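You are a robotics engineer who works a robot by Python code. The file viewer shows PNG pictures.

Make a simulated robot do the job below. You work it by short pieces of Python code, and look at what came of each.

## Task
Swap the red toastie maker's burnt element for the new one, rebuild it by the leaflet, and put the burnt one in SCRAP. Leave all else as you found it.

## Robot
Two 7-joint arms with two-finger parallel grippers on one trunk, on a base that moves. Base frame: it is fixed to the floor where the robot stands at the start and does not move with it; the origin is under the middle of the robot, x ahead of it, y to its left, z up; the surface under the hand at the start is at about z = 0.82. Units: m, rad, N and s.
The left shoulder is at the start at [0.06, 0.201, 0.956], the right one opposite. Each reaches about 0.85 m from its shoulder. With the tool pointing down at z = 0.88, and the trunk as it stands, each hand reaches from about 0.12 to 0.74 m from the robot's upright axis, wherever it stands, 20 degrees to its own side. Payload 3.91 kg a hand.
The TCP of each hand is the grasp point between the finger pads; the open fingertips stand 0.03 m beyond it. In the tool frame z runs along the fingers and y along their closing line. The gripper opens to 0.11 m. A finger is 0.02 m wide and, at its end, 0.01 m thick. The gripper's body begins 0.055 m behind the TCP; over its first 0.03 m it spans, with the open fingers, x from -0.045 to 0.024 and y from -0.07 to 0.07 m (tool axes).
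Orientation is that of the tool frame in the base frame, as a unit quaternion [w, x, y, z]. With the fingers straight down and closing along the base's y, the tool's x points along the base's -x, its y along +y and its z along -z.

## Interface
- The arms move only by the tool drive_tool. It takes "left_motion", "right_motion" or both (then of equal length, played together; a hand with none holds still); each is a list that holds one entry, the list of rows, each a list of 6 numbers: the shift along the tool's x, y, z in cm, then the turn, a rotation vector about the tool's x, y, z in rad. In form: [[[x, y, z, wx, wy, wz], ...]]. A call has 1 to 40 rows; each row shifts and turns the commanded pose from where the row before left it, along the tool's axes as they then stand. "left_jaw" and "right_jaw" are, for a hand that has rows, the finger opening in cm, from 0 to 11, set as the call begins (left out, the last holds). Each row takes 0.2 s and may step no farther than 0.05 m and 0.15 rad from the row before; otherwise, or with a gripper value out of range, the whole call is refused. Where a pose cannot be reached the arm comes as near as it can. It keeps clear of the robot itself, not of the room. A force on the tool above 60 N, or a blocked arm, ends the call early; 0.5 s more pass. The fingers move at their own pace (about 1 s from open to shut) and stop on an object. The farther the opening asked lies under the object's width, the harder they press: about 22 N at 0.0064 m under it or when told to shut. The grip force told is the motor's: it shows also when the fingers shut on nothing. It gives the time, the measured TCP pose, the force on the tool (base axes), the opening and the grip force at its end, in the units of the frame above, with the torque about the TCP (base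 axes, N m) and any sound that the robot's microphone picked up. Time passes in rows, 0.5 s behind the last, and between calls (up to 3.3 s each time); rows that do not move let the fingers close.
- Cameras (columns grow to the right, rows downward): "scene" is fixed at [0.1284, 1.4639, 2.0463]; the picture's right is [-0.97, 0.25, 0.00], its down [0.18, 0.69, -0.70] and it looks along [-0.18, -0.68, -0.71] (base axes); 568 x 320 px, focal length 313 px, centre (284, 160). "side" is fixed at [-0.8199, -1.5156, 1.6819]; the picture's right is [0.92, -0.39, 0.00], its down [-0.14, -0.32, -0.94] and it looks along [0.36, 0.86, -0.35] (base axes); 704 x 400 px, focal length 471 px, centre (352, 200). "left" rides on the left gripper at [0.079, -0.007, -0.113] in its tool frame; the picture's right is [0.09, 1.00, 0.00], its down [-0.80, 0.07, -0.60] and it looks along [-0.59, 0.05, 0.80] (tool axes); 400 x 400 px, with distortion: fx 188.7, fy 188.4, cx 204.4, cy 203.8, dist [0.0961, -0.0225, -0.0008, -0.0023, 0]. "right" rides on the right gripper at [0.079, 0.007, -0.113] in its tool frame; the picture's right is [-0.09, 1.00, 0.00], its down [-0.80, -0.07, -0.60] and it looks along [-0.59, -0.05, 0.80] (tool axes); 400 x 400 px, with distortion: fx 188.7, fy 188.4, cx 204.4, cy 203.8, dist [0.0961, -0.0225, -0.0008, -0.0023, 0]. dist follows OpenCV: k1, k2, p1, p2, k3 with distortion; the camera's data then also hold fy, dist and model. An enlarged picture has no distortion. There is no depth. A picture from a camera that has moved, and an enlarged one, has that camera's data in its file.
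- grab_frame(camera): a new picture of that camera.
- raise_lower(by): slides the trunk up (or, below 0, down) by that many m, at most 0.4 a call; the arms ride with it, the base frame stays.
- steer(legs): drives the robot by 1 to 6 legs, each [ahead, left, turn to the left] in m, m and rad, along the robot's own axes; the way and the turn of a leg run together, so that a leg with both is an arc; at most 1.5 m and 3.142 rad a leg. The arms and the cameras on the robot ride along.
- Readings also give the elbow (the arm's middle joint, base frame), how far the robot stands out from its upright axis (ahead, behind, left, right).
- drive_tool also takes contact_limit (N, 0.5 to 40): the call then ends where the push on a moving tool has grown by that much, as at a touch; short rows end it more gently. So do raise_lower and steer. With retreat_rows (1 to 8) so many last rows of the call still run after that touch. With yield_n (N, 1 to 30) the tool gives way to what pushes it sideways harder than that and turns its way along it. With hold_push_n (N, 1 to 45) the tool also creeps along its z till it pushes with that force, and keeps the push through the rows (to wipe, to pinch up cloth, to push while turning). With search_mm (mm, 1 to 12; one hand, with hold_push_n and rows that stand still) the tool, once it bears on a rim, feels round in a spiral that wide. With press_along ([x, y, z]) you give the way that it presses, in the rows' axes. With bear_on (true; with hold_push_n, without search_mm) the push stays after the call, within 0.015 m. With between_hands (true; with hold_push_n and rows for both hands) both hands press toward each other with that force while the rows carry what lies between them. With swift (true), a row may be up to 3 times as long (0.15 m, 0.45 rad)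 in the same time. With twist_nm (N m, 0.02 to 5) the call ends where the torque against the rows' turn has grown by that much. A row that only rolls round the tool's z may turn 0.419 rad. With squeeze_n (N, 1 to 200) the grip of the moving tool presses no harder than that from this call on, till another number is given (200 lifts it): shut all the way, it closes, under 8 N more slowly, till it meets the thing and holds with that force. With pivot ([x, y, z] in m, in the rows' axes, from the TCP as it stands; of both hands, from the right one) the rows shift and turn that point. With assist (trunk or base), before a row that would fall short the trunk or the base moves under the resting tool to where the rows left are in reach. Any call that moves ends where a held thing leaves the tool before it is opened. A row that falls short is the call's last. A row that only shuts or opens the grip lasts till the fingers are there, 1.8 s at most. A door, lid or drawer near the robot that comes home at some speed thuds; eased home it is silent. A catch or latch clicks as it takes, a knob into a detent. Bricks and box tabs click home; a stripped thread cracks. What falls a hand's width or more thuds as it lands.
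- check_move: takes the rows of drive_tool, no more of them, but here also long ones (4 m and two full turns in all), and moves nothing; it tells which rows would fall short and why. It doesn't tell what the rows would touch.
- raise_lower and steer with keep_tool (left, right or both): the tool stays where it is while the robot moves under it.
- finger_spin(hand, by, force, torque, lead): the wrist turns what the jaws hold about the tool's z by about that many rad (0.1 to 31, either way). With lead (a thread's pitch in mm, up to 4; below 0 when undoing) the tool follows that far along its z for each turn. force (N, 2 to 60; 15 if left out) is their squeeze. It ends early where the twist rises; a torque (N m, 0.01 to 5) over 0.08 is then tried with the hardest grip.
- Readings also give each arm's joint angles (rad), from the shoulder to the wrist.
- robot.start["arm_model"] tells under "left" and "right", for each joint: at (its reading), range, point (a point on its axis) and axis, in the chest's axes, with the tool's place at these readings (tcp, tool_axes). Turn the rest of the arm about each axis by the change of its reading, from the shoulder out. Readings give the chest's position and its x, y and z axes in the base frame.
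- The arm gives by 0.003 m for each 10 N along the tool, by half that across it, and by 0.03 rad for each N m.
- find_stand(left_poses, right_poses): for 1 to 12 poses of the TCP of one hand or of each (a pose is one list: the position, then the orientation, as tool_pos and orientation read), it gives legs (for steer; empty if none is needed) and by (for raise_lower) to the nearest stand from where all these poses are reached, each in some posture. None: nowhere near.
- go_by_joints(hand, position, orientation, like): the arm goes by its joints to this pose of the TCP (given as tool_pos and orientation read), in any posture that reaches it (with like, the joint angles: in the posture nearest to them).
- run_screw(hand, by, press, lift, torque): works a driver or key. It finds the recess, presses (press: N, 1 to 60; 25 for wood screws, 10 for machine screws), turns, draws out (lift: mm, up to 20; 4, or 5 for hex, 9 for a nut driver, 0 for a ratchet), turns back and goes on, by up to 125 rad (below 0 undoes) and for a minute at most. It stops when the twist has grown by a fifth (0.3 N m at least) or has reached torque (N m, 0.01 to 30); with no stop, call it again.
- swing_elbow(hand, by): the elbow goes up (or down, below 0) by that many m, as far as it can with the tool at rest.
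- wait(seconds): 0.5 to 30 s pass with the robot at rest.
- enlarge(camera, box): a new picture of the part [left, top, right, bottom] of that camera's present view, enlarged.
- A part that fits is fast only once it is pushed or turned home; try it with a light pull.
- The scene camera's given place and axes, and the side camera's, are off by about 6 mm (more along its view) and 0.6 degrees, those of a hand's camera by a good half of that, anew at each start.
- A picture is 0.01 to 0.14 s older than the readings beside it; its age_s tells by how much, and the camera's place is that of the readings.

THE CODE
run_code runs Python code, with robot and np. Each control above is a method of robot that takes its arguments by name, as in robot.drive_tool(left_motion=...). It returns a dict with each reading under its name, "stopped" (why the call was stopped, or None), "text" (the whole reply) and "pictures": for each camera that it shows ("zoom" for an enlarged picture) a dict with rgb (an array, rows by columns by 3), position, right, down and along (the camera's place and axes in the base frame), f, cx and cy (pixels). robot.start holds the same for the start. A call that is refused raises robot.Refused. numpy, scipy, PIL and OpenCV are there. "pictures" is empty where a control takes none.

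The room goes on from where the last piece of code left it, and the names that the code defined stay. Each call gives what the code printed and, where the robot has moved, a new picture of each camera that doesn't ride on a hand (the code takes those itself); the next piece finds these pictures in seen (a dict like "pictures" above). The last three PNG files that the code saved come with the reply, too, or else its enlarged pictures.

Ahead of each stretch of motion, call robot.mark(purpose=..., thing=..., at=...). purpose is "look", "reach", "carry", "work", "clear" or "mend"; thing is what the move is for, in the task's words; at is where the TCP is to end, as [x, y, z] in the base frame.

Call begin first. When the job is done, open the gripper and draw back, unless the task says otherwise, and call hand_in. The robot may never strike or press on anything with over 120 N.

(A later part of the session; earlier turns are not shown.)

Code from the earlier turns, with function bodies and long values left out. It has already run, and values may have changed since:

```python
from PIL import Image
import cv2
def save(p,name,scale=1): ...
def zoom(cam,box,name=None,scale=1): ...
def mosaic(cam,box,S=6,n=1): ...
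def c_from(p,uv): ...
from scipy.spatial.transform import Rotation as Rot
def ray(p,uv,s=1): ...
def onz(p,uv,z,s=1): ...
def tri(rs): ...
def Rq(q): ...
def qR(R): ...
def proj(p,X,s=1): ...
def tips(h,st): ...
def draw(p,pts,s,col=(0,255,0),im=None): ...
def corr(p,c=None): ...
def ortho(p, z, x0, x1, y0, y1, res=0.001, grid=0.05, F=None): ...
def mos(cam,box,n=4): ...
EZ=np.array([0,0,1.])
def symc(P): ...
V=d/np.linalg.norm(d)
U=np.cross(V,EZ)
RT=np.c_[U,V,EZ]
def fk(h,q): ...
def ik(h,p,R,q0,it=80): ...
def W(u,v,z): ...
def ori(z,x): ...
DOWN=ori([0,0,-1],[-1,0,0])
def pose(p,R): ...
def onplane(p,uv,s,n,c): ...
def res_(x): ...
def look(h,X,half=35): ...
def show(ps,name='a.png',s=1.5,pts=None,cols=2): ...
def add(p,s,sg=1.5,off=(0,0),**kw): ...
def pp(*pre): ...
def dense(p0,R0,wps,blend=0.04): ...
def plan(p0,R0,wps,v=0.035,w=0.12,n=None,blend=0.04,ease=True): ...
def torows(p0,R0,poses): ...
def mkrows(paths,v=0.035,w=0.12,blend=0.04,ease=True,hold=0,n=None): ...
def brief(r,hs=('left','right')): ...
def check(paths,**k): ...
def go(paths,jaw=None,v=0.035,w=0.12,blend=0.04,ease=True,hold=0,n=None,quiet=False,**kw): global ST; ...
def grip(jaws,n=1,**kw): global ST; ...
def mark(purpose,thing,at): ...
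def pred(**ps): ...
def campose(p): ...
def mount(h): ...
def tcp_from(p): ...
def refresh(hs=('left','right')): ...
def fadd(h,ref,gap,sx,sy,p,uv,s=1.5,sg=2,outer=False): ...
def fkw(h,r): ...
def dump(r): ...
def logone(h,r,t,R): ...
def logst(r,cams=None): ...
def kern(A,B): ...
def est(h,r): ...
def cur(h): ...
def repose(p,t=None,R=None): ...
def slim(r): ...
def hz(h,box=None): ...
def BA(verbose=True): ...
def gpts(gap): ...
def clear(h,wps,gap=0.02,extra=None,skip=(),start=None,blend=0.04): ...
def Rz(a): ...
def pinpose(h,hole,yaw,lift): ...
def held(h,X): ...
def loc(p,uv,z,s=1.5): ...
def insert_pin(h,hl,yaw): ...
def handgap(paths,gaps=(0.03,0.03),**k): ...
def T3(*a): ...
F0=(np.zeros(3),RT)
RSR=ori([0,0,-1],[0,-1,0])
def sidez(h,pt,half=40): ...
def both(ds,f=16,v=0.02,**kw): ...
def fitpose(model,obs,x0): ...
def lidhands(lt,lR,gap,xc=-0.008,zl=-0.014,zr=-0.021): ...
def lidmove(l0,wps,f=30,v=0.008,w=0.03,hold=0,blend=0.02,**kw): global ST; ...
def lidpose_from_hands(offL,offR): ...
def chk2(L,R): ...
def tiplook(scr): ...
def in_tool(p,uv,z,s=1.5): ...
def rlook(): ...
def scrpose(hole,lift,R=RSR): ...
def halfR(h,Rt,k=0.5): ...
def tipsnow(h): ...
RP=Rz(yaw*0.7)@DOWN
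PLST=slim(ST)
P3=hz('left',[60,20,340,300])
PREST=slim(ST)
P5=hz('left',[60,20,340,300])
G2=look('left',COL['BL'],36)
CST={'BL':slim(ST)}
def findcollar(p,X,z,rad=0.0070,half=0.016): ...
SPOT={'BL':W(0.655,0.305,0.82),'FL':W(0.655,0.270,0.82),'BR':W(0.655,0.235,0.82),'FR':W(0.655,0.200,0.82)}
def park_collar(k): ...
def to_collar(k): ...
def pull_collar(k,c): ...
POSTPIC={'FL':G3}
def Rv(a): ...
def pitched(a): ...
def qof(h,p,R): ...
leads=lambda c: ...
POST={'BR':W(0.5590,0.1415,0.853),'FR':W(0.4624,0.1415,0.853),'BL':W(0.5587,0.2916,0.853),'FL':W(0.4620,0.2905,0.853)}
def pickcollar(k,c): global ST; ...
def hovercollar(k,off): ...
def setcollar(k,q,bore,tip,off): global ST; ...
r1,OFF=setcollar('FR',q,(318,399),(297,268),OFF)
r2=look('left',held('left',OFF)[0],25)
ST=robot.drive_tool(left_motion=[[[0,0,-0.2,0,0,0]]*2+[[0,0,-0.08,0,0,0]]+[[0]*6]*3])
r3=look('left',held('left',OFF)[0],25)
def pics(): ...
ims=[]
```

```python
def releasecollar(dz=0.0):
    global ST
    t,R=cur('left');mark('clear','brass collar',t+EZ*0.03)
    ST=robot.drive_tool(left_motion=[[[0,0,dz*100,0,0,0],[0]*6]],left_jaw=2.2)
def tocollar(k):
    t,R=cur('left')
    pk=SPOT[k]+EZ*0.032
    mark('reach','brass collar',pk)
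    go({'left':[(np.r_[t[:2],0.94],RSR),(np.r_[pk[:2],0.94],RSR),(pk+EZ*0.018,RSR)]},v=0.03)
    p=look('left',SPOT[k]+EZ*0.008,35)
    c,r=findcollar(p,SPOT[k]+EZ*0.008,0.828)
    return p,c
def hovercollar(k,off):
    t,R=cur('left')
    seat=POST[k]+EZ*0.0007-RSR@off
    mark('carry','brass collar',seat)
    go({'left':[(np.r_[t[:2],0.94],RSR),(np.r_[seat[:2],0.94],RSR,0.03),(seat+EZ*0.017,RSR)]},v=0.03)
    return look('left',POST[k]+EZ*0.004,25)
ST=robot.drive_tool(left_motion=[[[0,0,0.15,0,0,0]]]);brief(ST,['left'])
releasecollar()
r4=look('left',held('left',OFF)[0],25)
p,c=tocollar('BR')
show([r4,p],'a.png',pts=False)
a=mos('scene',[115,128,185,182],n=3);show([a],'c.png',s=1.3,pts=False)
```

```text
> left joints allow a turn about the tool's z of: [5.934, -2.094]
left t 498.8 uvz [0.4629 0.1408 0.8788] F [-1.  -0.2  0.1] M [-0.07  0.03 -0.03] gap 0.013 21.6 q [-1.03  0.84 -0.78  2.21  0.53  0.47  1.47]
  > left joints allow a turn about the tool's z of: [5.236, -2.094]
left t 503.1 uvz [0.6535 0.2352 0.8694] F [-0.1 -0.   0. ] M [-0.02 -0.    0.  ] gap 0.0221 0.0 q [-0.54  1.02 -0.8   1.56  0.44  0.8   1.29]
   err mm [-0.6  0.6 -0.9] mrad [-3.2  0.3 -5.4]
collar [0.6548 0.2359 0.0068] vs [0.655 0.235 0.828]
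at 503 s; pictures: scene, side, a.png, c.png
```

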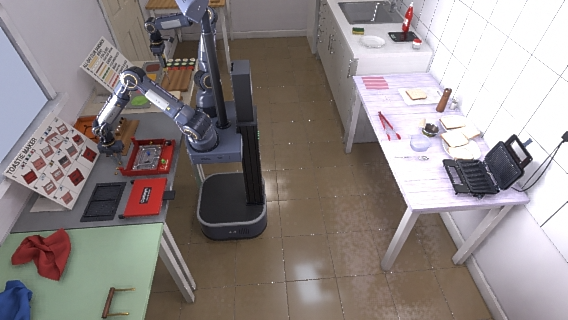

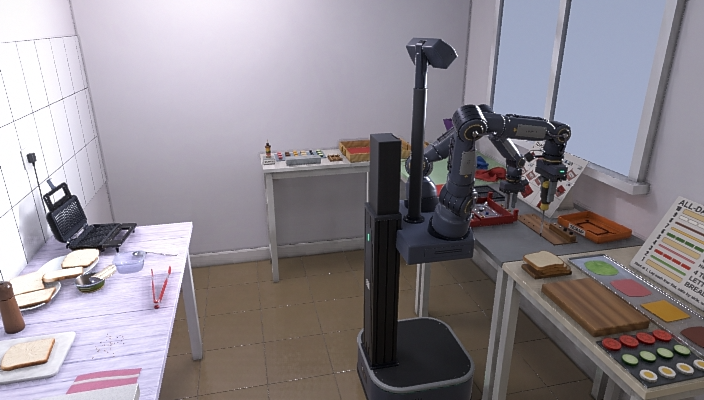

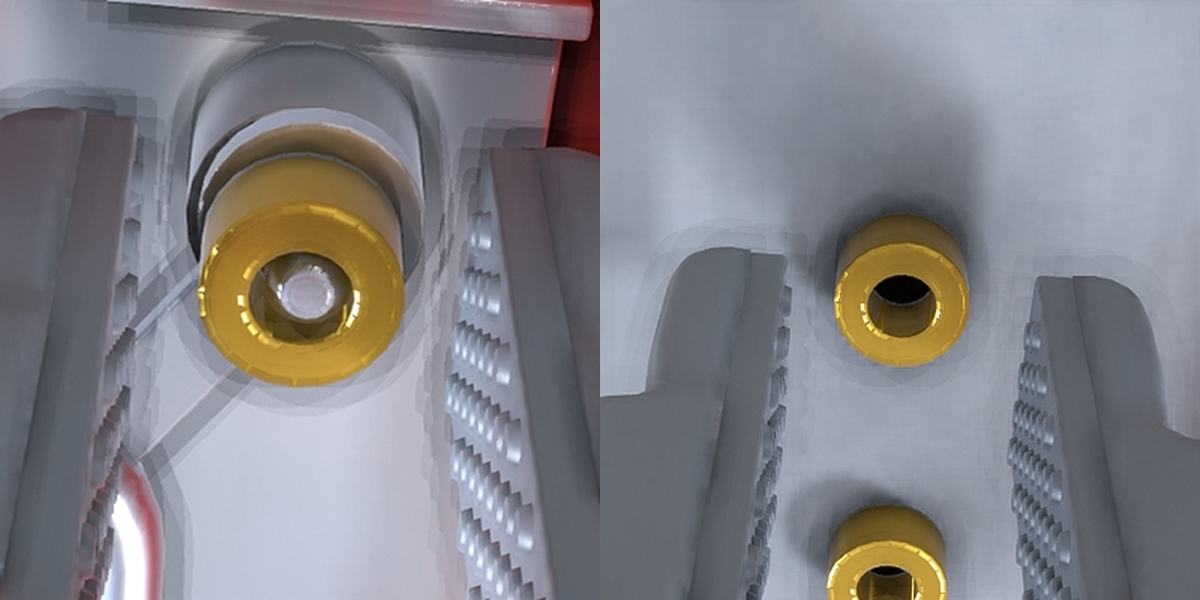

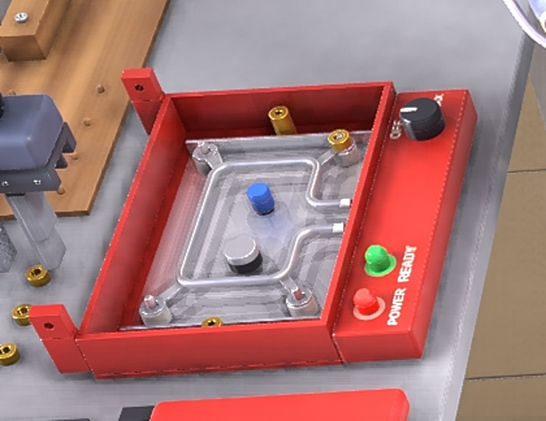

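```python
p,OFF=pickcollar('BR',c)
assert 0.011<ST['left_finger_gap']<0.015
q=hovercollar('BR',OFF)
def postview(q,k,off):
    ims=[]
    t,R=est('left',q['st']);c=(t+R@off)@RT;print('collar at',c)
    for z,rr in ((c[2],(0.0033,0.007)),(0.8457,(0.003,0.008))):
        im=ortho(q,z,c[0]-0.012,c[0]+0.012,c[1]-0.012,c[1]+0.012,res=0.00004,grid=0,F=F0)[:600,:600].copy()
        for r in rr: cv2.circle(im,(300,300),int(r/0.00004),(0,255,0),1)
        cv2.drawMarker(im,(300,300),(0,255,0),0,12,1);ims.append(im)
    Image.fromarray(np.hstack(ims)).save('b.png');return c
CC=postview(q,'BR',OFF)
show([p,q],'a.png',pts=False)
```

```text
> left joints allow a turn about the tool's z of: [5.236, -2.094]
left t 504.1 uvz [0.6546 0.2365 0.8516] F [-0.4 -0.2  0.6] M [-0.01 -0.    0.03] gap 0.0221 0.0 q [-0.52  1.05 -0.78  1.56  0.46  0.76  1.29]
   err mm [ 1.7  0.6 -0.9] mrad [-1.6  0.4  3. ]
  > left_mean force: [-0.05, -0.22, 0.44]
  > right_mean force: [-0.05, -0.18, -0.98]
  > left joints allow a turn about the tool's z of: [5.236, -2.094]
left t 505.1 uvz [0.6546 0.2362 0.8517] F [ 0.7 -0.4  1.7] M [-0.02 -0.02  0.03] gap 0.0129 21.8 q [-0.52  1.05 -0.78  1.56  0.46  0.77  1.29]
collar [0.6563 0.2364 0.0066] vs [0.6548 0.2359 0.828 ]
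in tool [-0.0001 -0.0003  0.0231]
  > left joints allow a turn about the tool's z of: [5.76, -2.094]
left t 507.7 uvz [0.5573 0.1397 0.893 ] F [ 0.5  0.2 -0.5] M [-0.    0.01  0.02] gap 0.0129 21.7 q [-0.91  0.93 -0.83  1.88  0.47  0.69  1.48]
   err mm [ 0.4 -1.6 -0.4] mrad [ 3.1 -2.5 -0.4]
collar at [0.5594 0.14   0.8703]
at 508 s; pictures: scene, side, b.png, a.png
```

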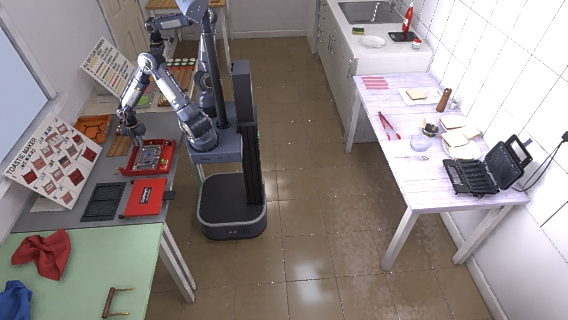

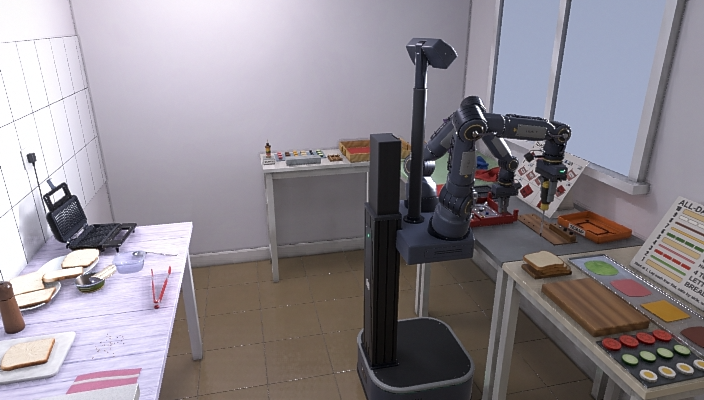

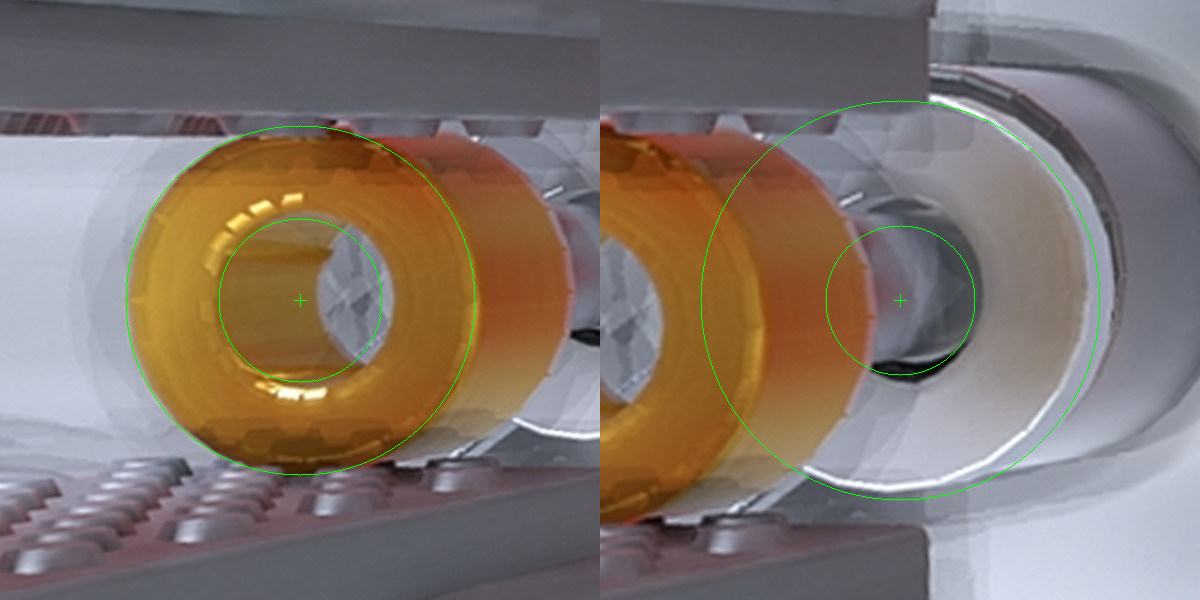

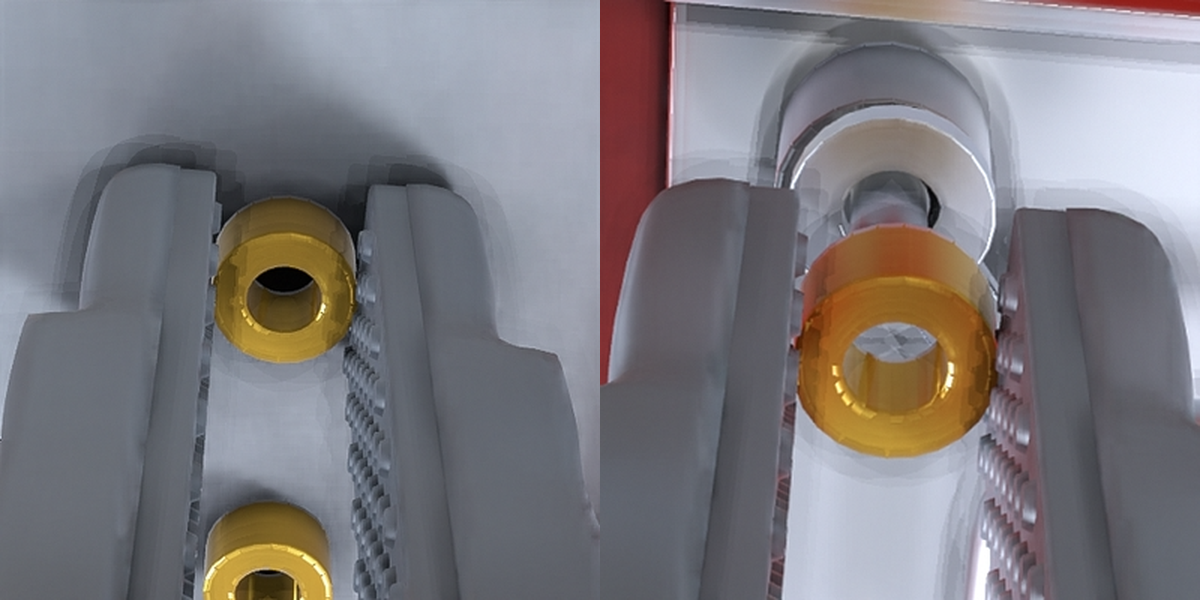

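```python
def setcollar(du,dv,off,cc):
    global ST
    t,R=cur('left');h=cc[2]-0.8537
    tg=t+U*du+V*dv
    go({'left':[(tg-EZ*0.004,None,0.001),(tg-EZ*(h+0.004),None)]},v=0.003,ease=False,contact_limit=6)
    print('collar top at',held('left',off)[0]@RT)
    return look('left',held('left',off)[0],25)
r1=setcollar(0.0005,0.0003,OFF,CC)
show([r1],'a.png',pts=False)
```

```text
STOPPED: stopped in row 7 (left hand): the force on the tool changed by as much as was asked; the commanded pose now lies on the row's line, as far along as the tool got
  > left joints allow a turn about the tool's z of: [5.76, -2.094]
  > stopped in row 7 (left hand): the force on the tool changed by as much as was asked; the commanded pose now lies on the row's line, as far along as the tool got
left t 509.8 uvz [0.5585 0.1401 0.8765] F [ 0.4 -0.4  0.5] M [-0.01  0.01  0.01] gap 0.0129 22.3 q [-0.88  0.96 -0.8   1.88  0.49  0.65  1.47]
   err mm [0.5 1.6 4.1] mrad 
collar top at [0.5604 0.1419 0.8538]
at 510 s; pictures: scene, side, a.png
```

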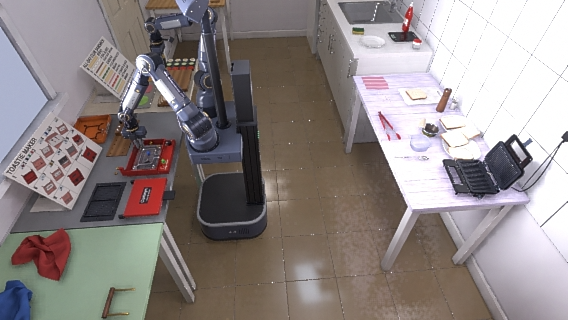

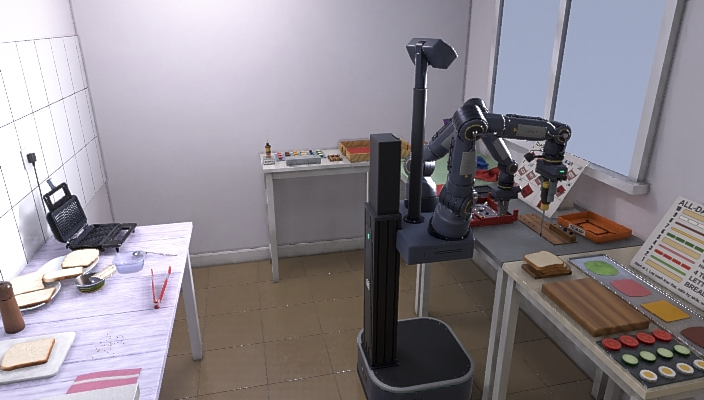

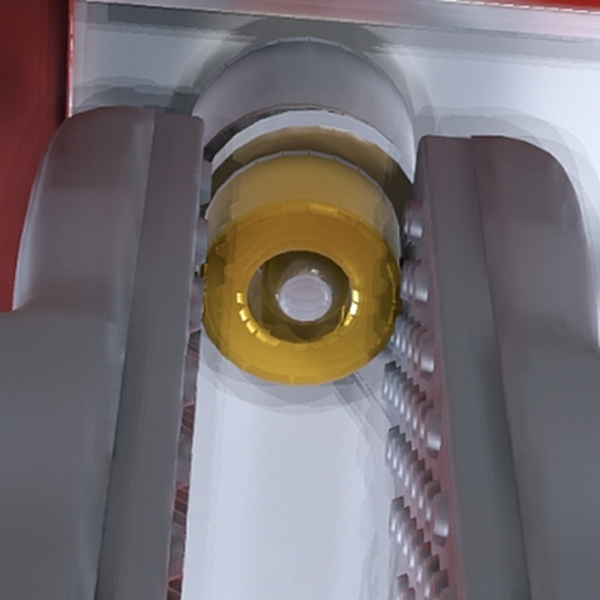

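```python
releasecollar()
r4=look('left',held('left',OFF)[0],25)
p,c=tocollar('FL')
assert np.linalg.norm((c-SPOT['FL'])[:2])<0.004
p,OFF=pickcollar('FL',c)
assert 0.011<ST['left_finger_gap']<0.015
q=hovercollar('FL',OFF)
CC=postview(q,'FL',OFF)
show([r4,q],'a.png',pts=False)
```

```text
> left joints allow a turn about the tool's z of: [5.236, -2.094]
left t 513.5 uvz [0.6535 0.2703 0.8687] F [ 0.2 -0.2 -0.4] M [ 0.01 -0.01 -0.03] gap 0.022 0.0 q [-0.48  0.99 -0.8   1.56  0.42  0.79  1.24]
   err mm [ 0.1  0.1 -0.6] mrad [ 3.2 -1.6  0.5]
collar [0.6555 0.2725 0.0068] vs [0.655 0.27  0.828]
  > left joints allow a turn about the tool's z of: [5.236, -2.269]
left t 514.6 uvz [0.6536 0.2725 0.8524] F [ 0.4 -0.   0.2] M [-0.03 -0.01  0.  ] gap 0.022 0.1 q [-0.44  1.02 -0.78  1.56  0.44  0.76  1.22]
   err mm [-1.3  0.5 -0.1] mrad [-5.6  3.2 -0.4]
  > left_mean force: [0.02, 0.11, -0.16]
  > right_mean force: [-0.24, 0.08, -0.74]
  > left joints allow a turn about the tool's z of: [5.236, -2.269]
left t 515.4 uvz [0.6524 0.2747 0.8517] F [ 0.5  0.7 -0.2] M [0.04 0.01 0.  ] gap 0.013 21.6 q [-0.44  1.02 -0.78  1.56  0.44  0.76  1.22]
collar [0.6547 0.2726 0.0066] vs [0.6555 0.2725 0.828 ]
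in tool [ 0.0014 -0.0003  0.0245]
  > left joints allow a turn about the tool's z of: [5.236, -2.618]
left t 518.5 uvz [0.4598 0.2886 0.8949] F [-0.2 -0.8 -1.1] M [ 0.01  0.   -0.01] gap 0.013 22.4 q [-0.72  0.59 -0.97  2.28  0.3   0.45  1.16]
   err mm [-1.6 -0.8 -0.4] mrad [ 3.3 -1.5  1.1]
collar at [0.4604 0.2897 0.8703]
at 518 s; pictures: scene, side, b.png, a.png
```

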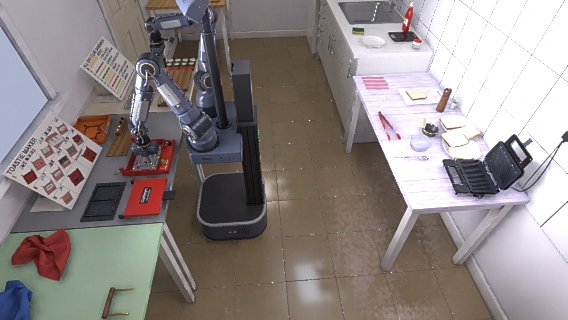

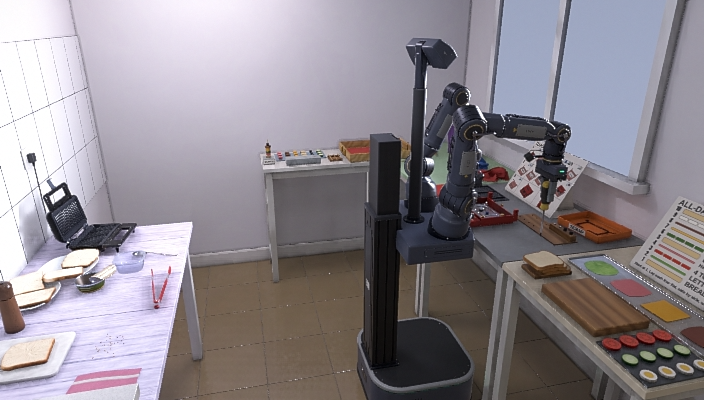

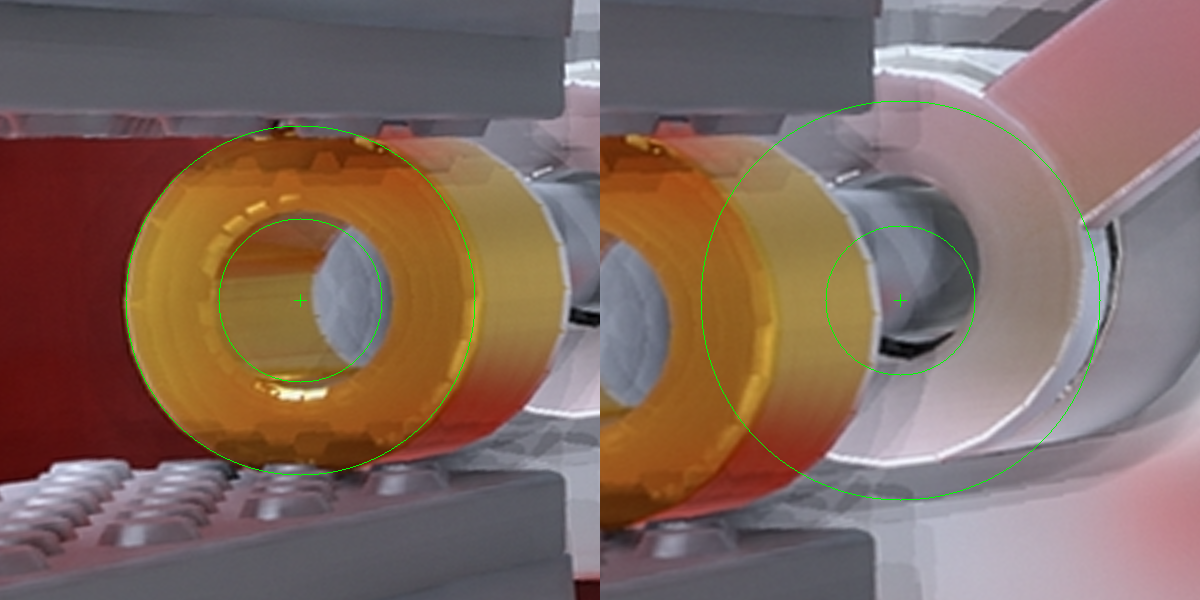

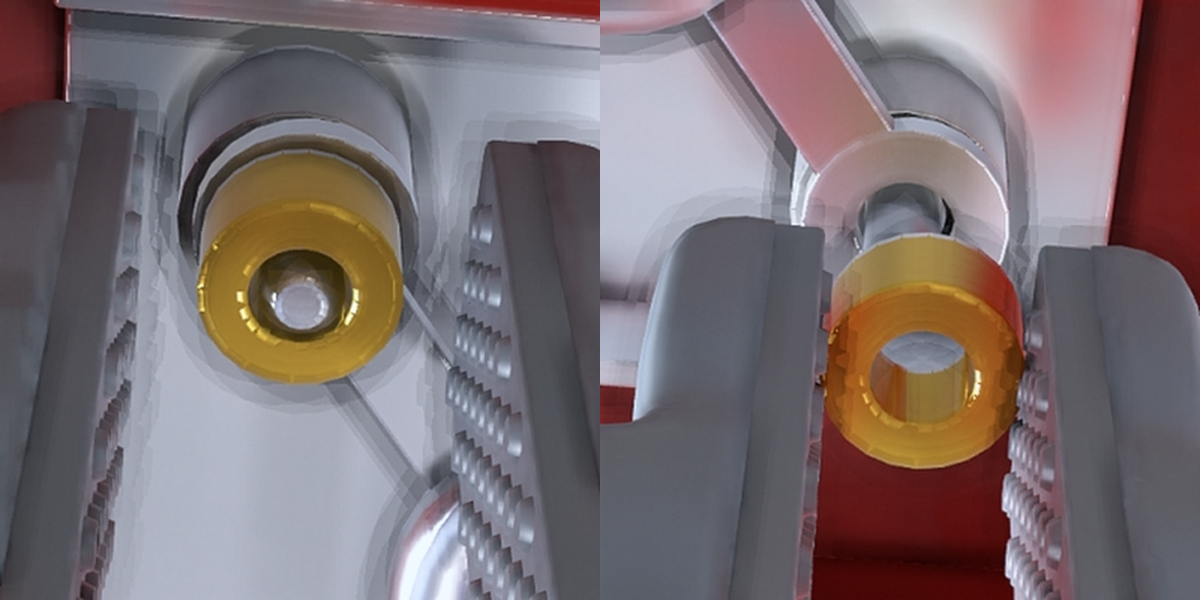

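```python
r1=setcollar(0.0007,-0.0001,OFF,CC)
show([r1],'a.png',pts=False)
```

```text
STOPPED: stopped in row 6 (left hand): the force on the tool changed by as much as was asked; the commanded pose now lies on the row's line, as far along as the tool got
  > left joints allow a turn about the tool's z of: [5.411, -2.618]
  > stopped in row 6 (left hand): the force on the tool changed by as much as was asked; the commanded pose now lies on the row's line, as far along as the tool got
left t 520.1 uvz [0.4618 0.2904 0.884 ] F [0.7 1.3 1.2] M [-0.    0.01  0.01] gap 0.013 22.3 q [-0.66  0.62 -0.92  2.28  0.32  0.42  1.14]
   err mm [ 0.7  0.8 10.2] mrad 
collar top at [0.4619 0.2905 0.8599]
at 520 s; pictures: scene, side, a.png
```

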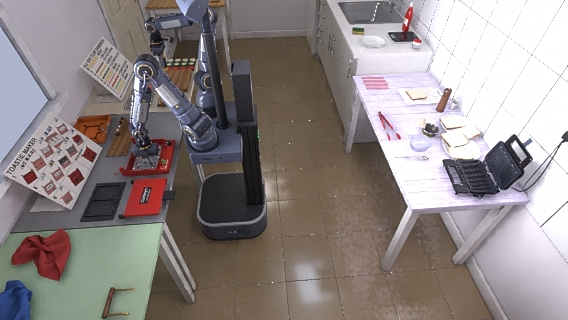

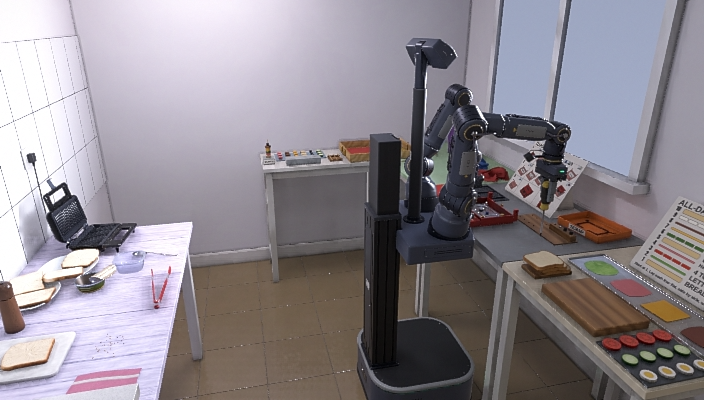

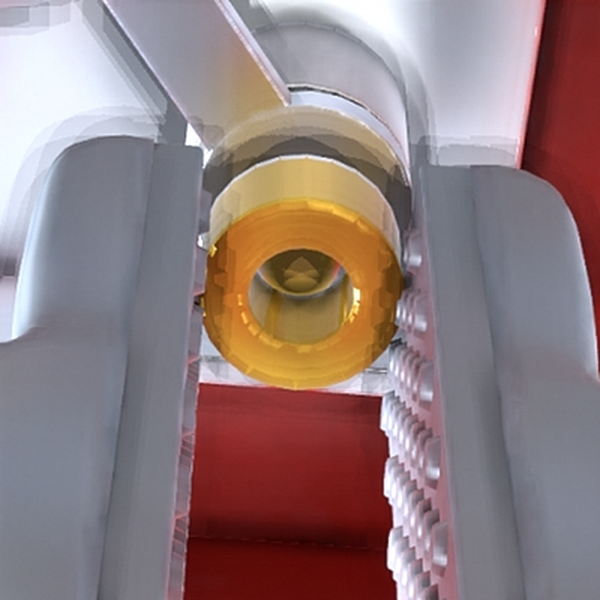

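```python
t,R=cur('left')
o=in_tool(r1,(300,298),OFF[2]);d=in_tool(r1,(301,272),OFF[2]+0.0069)-o;d[2]=0;print(o,d)
tg=t+V*0.0008
go({'left':[(tg-EZ*0.0005,None,0.0005),(tg-EZ*0.010,None)]},v=0.002,ease=False,contact_limit=6)
print(held('left',OFF)[0]@RT)
r1=look('left',held('left',OFF)[0],25)
show([r1],'a.png',pts=False)
```

```text
[ 0.0014 -0.0003  0.0245] [-0.0017  0.0002  0.    ]
STOPPED: stopped in row 6 (left hand): the force on the tool changed by as much as was asked; the commanded pose now lies on the row's line, as far along as the tool got
  > left joints allow a turn about the tool's z of: [5.411, -2.618]
  > stopped in row 6 (left hand): the force on the tool changed by as much as was asked; the commanded pose now lies on the row's line, as far along as the tool got
left t 521.9 uvz [0.4618 0.2912 0.8775] F [-0.5  0.8 -0.6] M [ 0.01  0.02 -0.01] gap 0.013 21.8 q [-0.63  0.63 -0.89  2.28  0.34  0.39  1.12]
   err mm [-0.5 -0.7  3.4] mrad 
[0.4613 0.2906 0.8533]
at 522 s; pictures: scene, side, a.png
```

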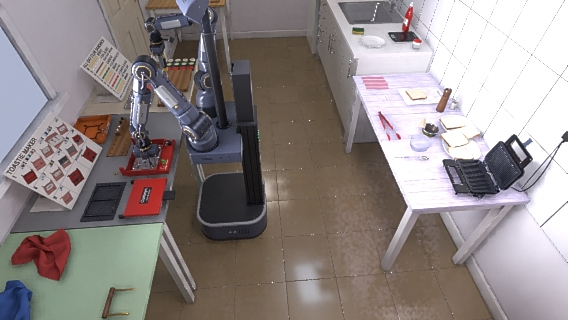

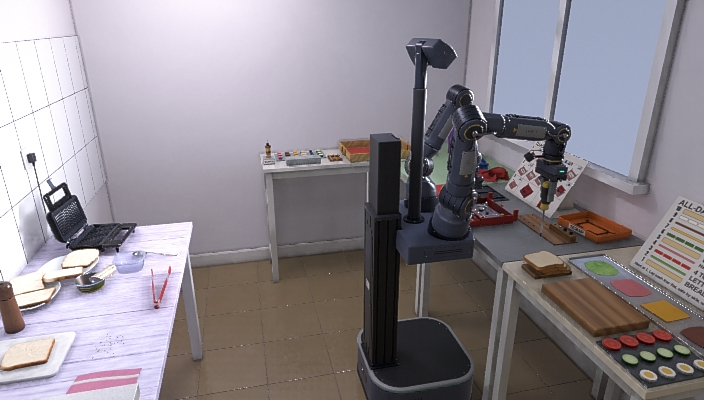

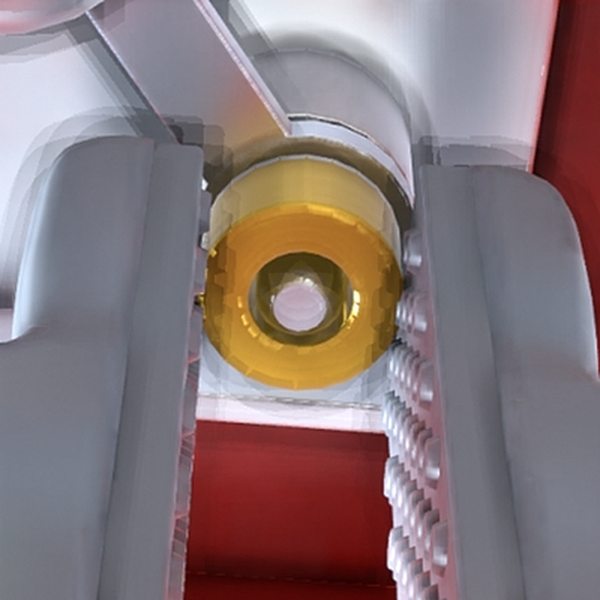

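```python
releasecollar()
r4=look('left',held('left',OFF)[0],25)
p,c=tocollar('BL')
assert np.linalg.norm((c-SPOT['BL'])[:2])<0.004
p,OFF=pickcollar('BL',c)
assert 0.011<ST['left_finger_gap']<0.015
q=hovercollar('BL',OFF)
CC=postview(q,'BL',OFF)
show([r4,q],'a.png',pts=False)
```

```text
> left joints allow a turn about the tool's z of: [5.061, -2.269]
left t 525.9 uvz [0.654  0.3047 0.8699] F [-0.4  0.   0.3] M [-0.02 -0.03 -0.03] gap 0.0222 0.1 q [-0.4   0.96 -0.8   1.55  0.4   0.8   1.18]
   err mm [-0.6  0.3  0.7] mrad [ 5.8 -1.2  1.5]
collar [0.6557 0.3081 0.0069] vs [0.655 0.305 0.828]
  > left joints allow a turn about the tool's z of: [5.061, -2.269]
left t 527.0 uvz [0.6564 0.3077 0.8525] F [-0.2  1.1  1.1] M [-0.01 -0.03  0.  ] gap 0.0222 0.1 q [-0.37  1.   -0.78  1.54  0.41  0.77  1.16]
   err mm [ 0.8 -0.9  0.8] mrad [-2.1  1.6 -1.6]
  > left_mean force: [0.14, 0.06, 0.16]
  > right_mean force: [0.04, -0.36, -0.52]
  > left joints allow a turn about the tool's z of: [5.061, -2.269]
left t 527.9 uvz [0.6562 0.3078 0.8521] F [-0.7 -0.3  0. ] M [0.01 0.01 0.01] gap 0.0131 21.9 q [-0.36  1.   -0.78  1.54  0.41  0.77  1.16]
collar [0.6564 0.3087 0.0066] vs [0.6557 0.3081 0.828 ]
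in tool [-0.0006 -0.0002  0.0245]
  > left joints allow a turn about the tool's z of: [5.236, -2.443]
left t 530.1 uvz [0.5572 0.2909 0.8934] F [-0.3 -0.6 -0.5] M [-0.    0.01  0.  ] gap 0.0131 22.0 q [-0.59  0.76 -0.88  1.94  0.36  0.64  1.16]
   err mm [-2.1 -0.5 -1.9] mrad [-0.9  2.8  1.5]
collar at [0.5565 0.2911 0.8688]
at 530 s; pictures: scene, side, b.png, a.png
```

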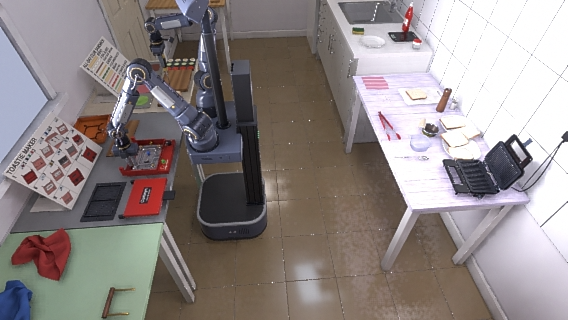

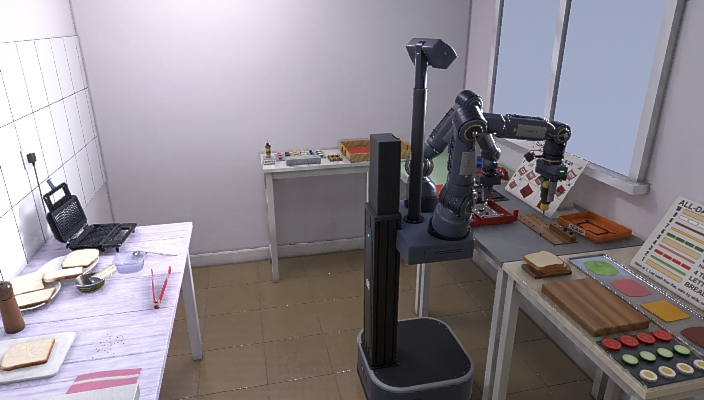

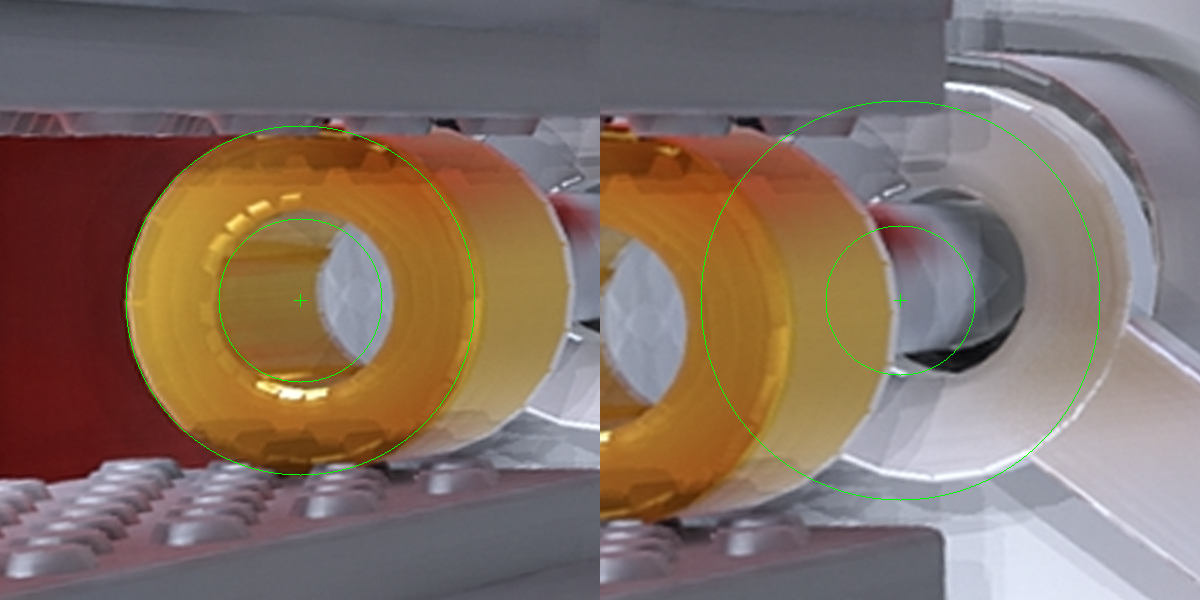

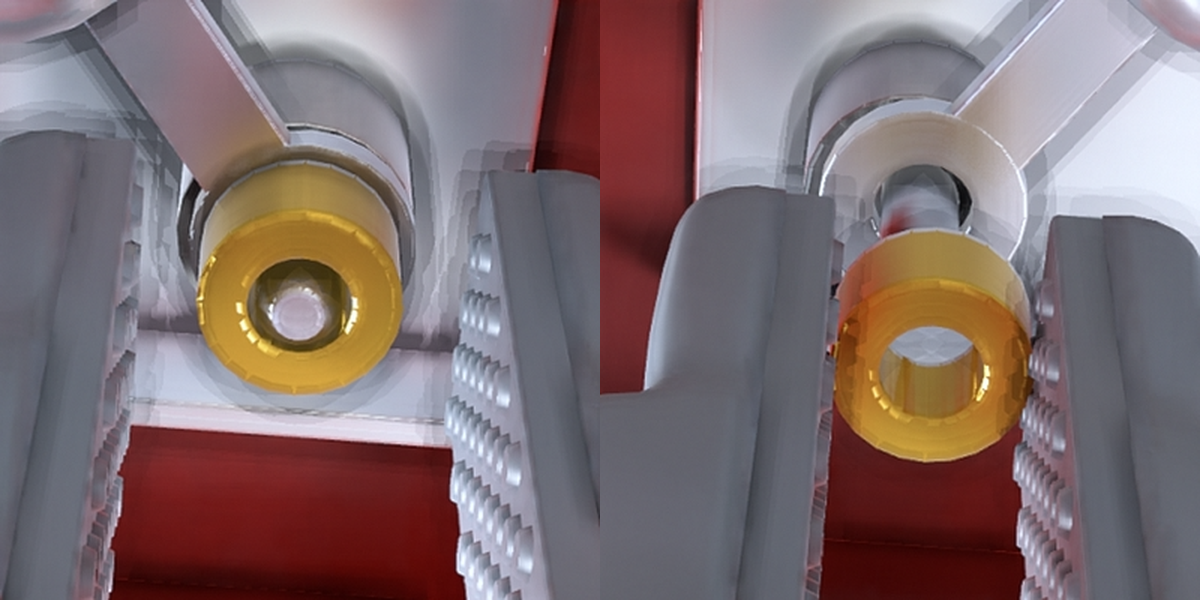

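```python
r1=setcollar(0.0004,-0.0005,OFF,CC)
show([r1],'a.png',pts=False)
```

```text
STOPPED: stopped in row 7 (left hand): the force on the tool changed by as much as was asked; the commanded pose now lies on the row's line, as far along as the tool got
  > left joints allow a turn about the tool's z of: [5.236, -2.443]
  > stopped in row 7 (left hand): the force on the tool changed by as much as was asked; the commanded pose now lies on the row's line, as far along as the tool got
left t 532.3 uvz [0.558  0.2901 0.8793] F [-0.3  1.5  0.2] M [0.04 0.01 0.03] gap 0.0131 22.2 q [-0.55  0.79 -0.84  1.94  0.38  0.6   1.15]
   err mm [ 1.6 -0.4  3.8] mrad 
collar top at [0.5586 0.2902 0.8535]
at 532 s; pictures: scene, side, a.png
```

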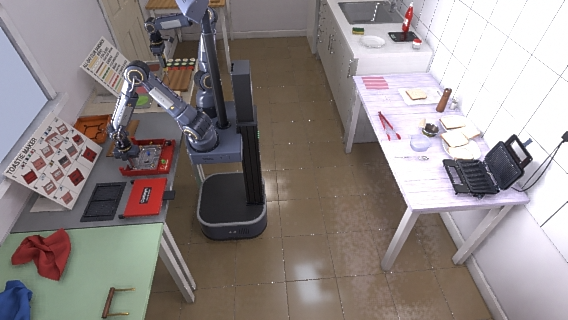

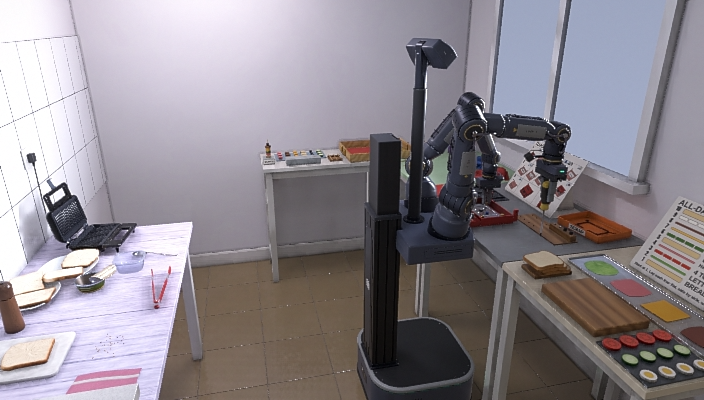

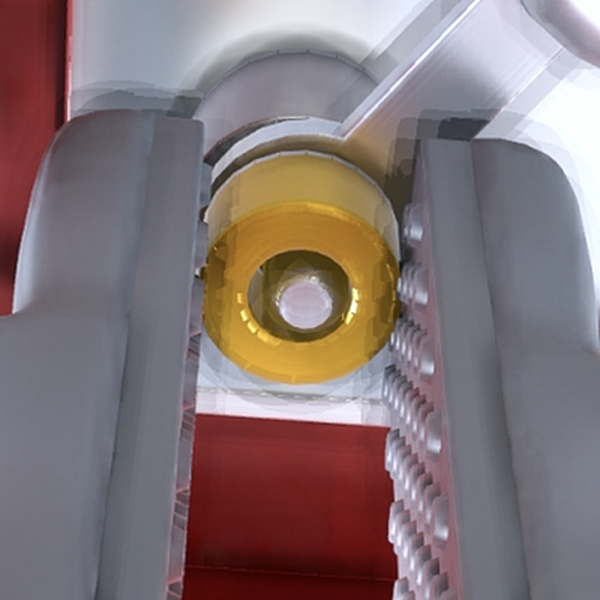

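```python
print((RT.T@RP).round(3),(RT.T@DOWN).round(3))
pp,Rp=est('left',PREST);ps,Rs=est('left',PLST);print(pp@RT,ps@RT,Rot.from_matrix(Rp@RP.T).as_rotvec(),Rot.from_matrix(Rs@RP.T).as_rotvec())
releasecollar()
r4=look('left',held('left',OFF)[0],25)
t,R=cur('left')
mark('reach','grill plate',pp)
wp=[(np.r_[t[:2],0.945],RSR),(np.r_[pp[:2],0.95],RP),(pp+EZ*0.024,RP)]
go({'left':wp},v=0.03,w=0.14)
p=hz('left',[60,20,340,300])
show([r4,p,P5,P3],'a.png',pts=False)
a=mos('scene',[115,128,185,182],n=3);show([a],'c.png',s=1.3,pts=False)
```

```text
[[-1.    -0.002  0.   ]
 [-0.002  1.     0.   ]
 [ 0.     0.    -1.   ]] [[-1.  0.  0.]
 [-0.  1.  0.]
 [ 0.  0. -1.]]
[0.6582 0.4837 0.8562] [0.5092 0.2144 0.8899] [-0.0027 -0.0024 -0.0036] [-0.0013 -0.0005  0.0036]
  > left joints allow a turn about the tool's z of: [2.967, -4.014]
left t 537.4 uvz [0.6578 0.4859 0.8789] F [-0.4 -0.3  0.2] M [0.01 0.01 0.02] gap 0.022 0.1 q [ 0.17  0.82 -0.45  1.3   0.02  0.91 -0.47]
   err mm [ 0.5  2.4 -1. ] mrad [ 0.3 -3.8 -0.7]
at 537 s; pictures: scene, side, a.png, c.png
```

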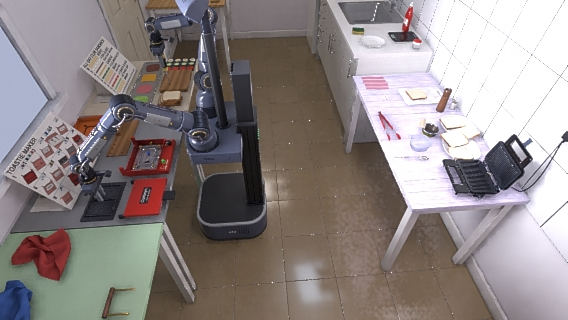

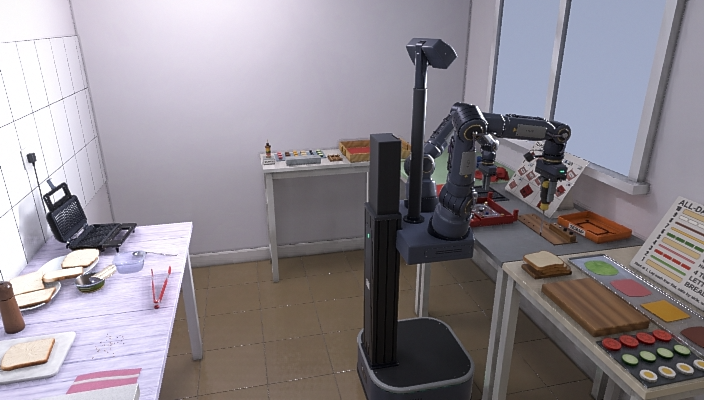

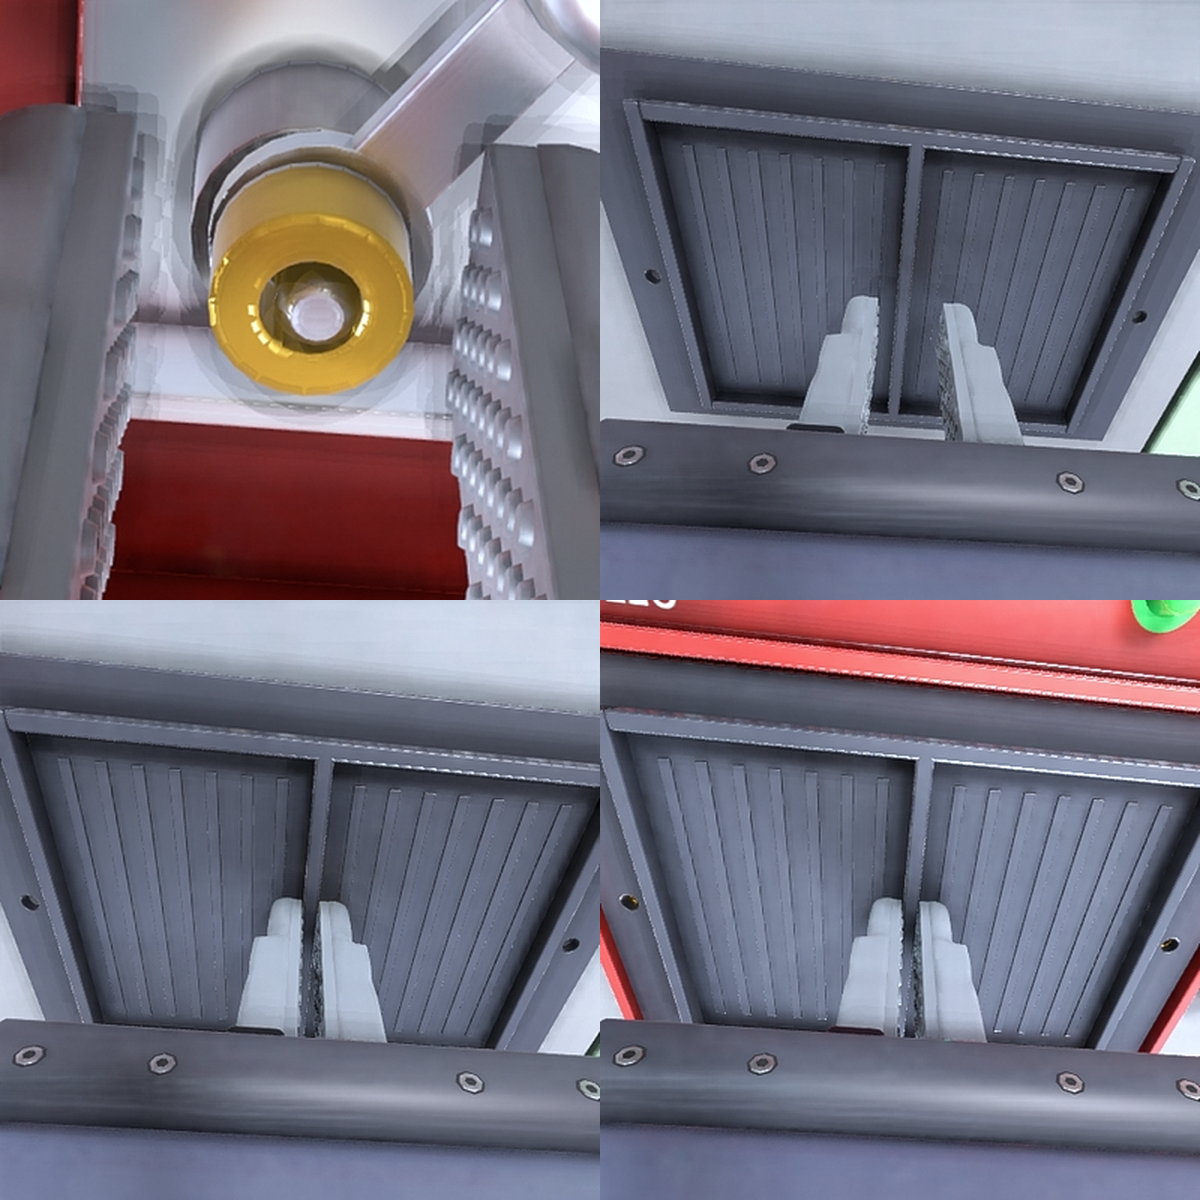

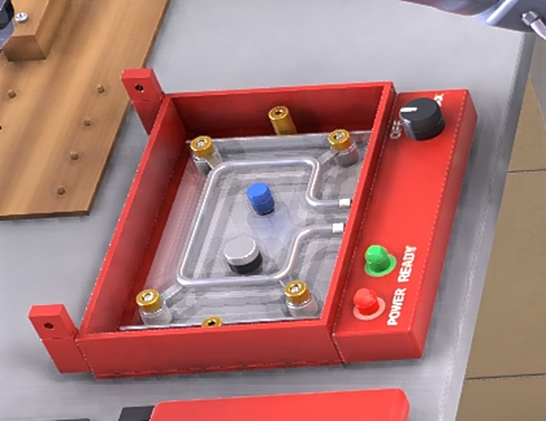

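```python
hR=loc(p,(53,276),0.8245);hL=loc(p,(539,317),0.8245);print(hR@RT,hL@RT,np.linalg.norm(hR-hL))
aR=in_tool(P3,(29,301),0.0316);aL=in_tool(P3,(570,345),0.0316);print(aR,aL,np.linalg.norm(aR-aL))
yaw=np.degrees(np.arctan2(-((hL-hR)@U),(hL-hR)@V))-np.degrees(np.arctan2((aL-aR)[0],(aL-aR)[1]));print(yaw)
Rg=Rz(yaw)@DOWN
g=(hR+hL)/2-Rg@((aR+aL)/2);print(g@RT)
mark('reach','grill plate',g)
go({'left':[(g+EZ*0.008-V*0.0005,Rg,0.002),(g-V*0.0005,Rg)]},v=0.008)
p=hz('left',[60,20,340,300]);show([p,P3],'a.png',pts=False)
```

```text
[0.6594 0.3803 0.8245] [0.6601 0.5871 0.8245] 0.20675777043247714
[-0.0004 -0.1035  0.0316] [-0.0013  0.1036  0.0316] 0.20716052987646502
0.06378086608274064
[0.6589 0.4836 0.8561]
  > left joints allow a turn about the tool's z of: [2.967, -4.014]
left t 539.3 uvz [0.6581 0.4802 0.8574] F [-0.2  0.5 -1.1] M [ 0.05  0.02 -0.02] gap 0.022 0.1 q [ 0.18  0.86 -0.44  1.31  0.03  0.86 -0.47]
   err mm [-0.5 -1.7  0.8] mrad [-0.1 -4.2  1.9]
at 539 s; pictures: scene, side, a.png
```

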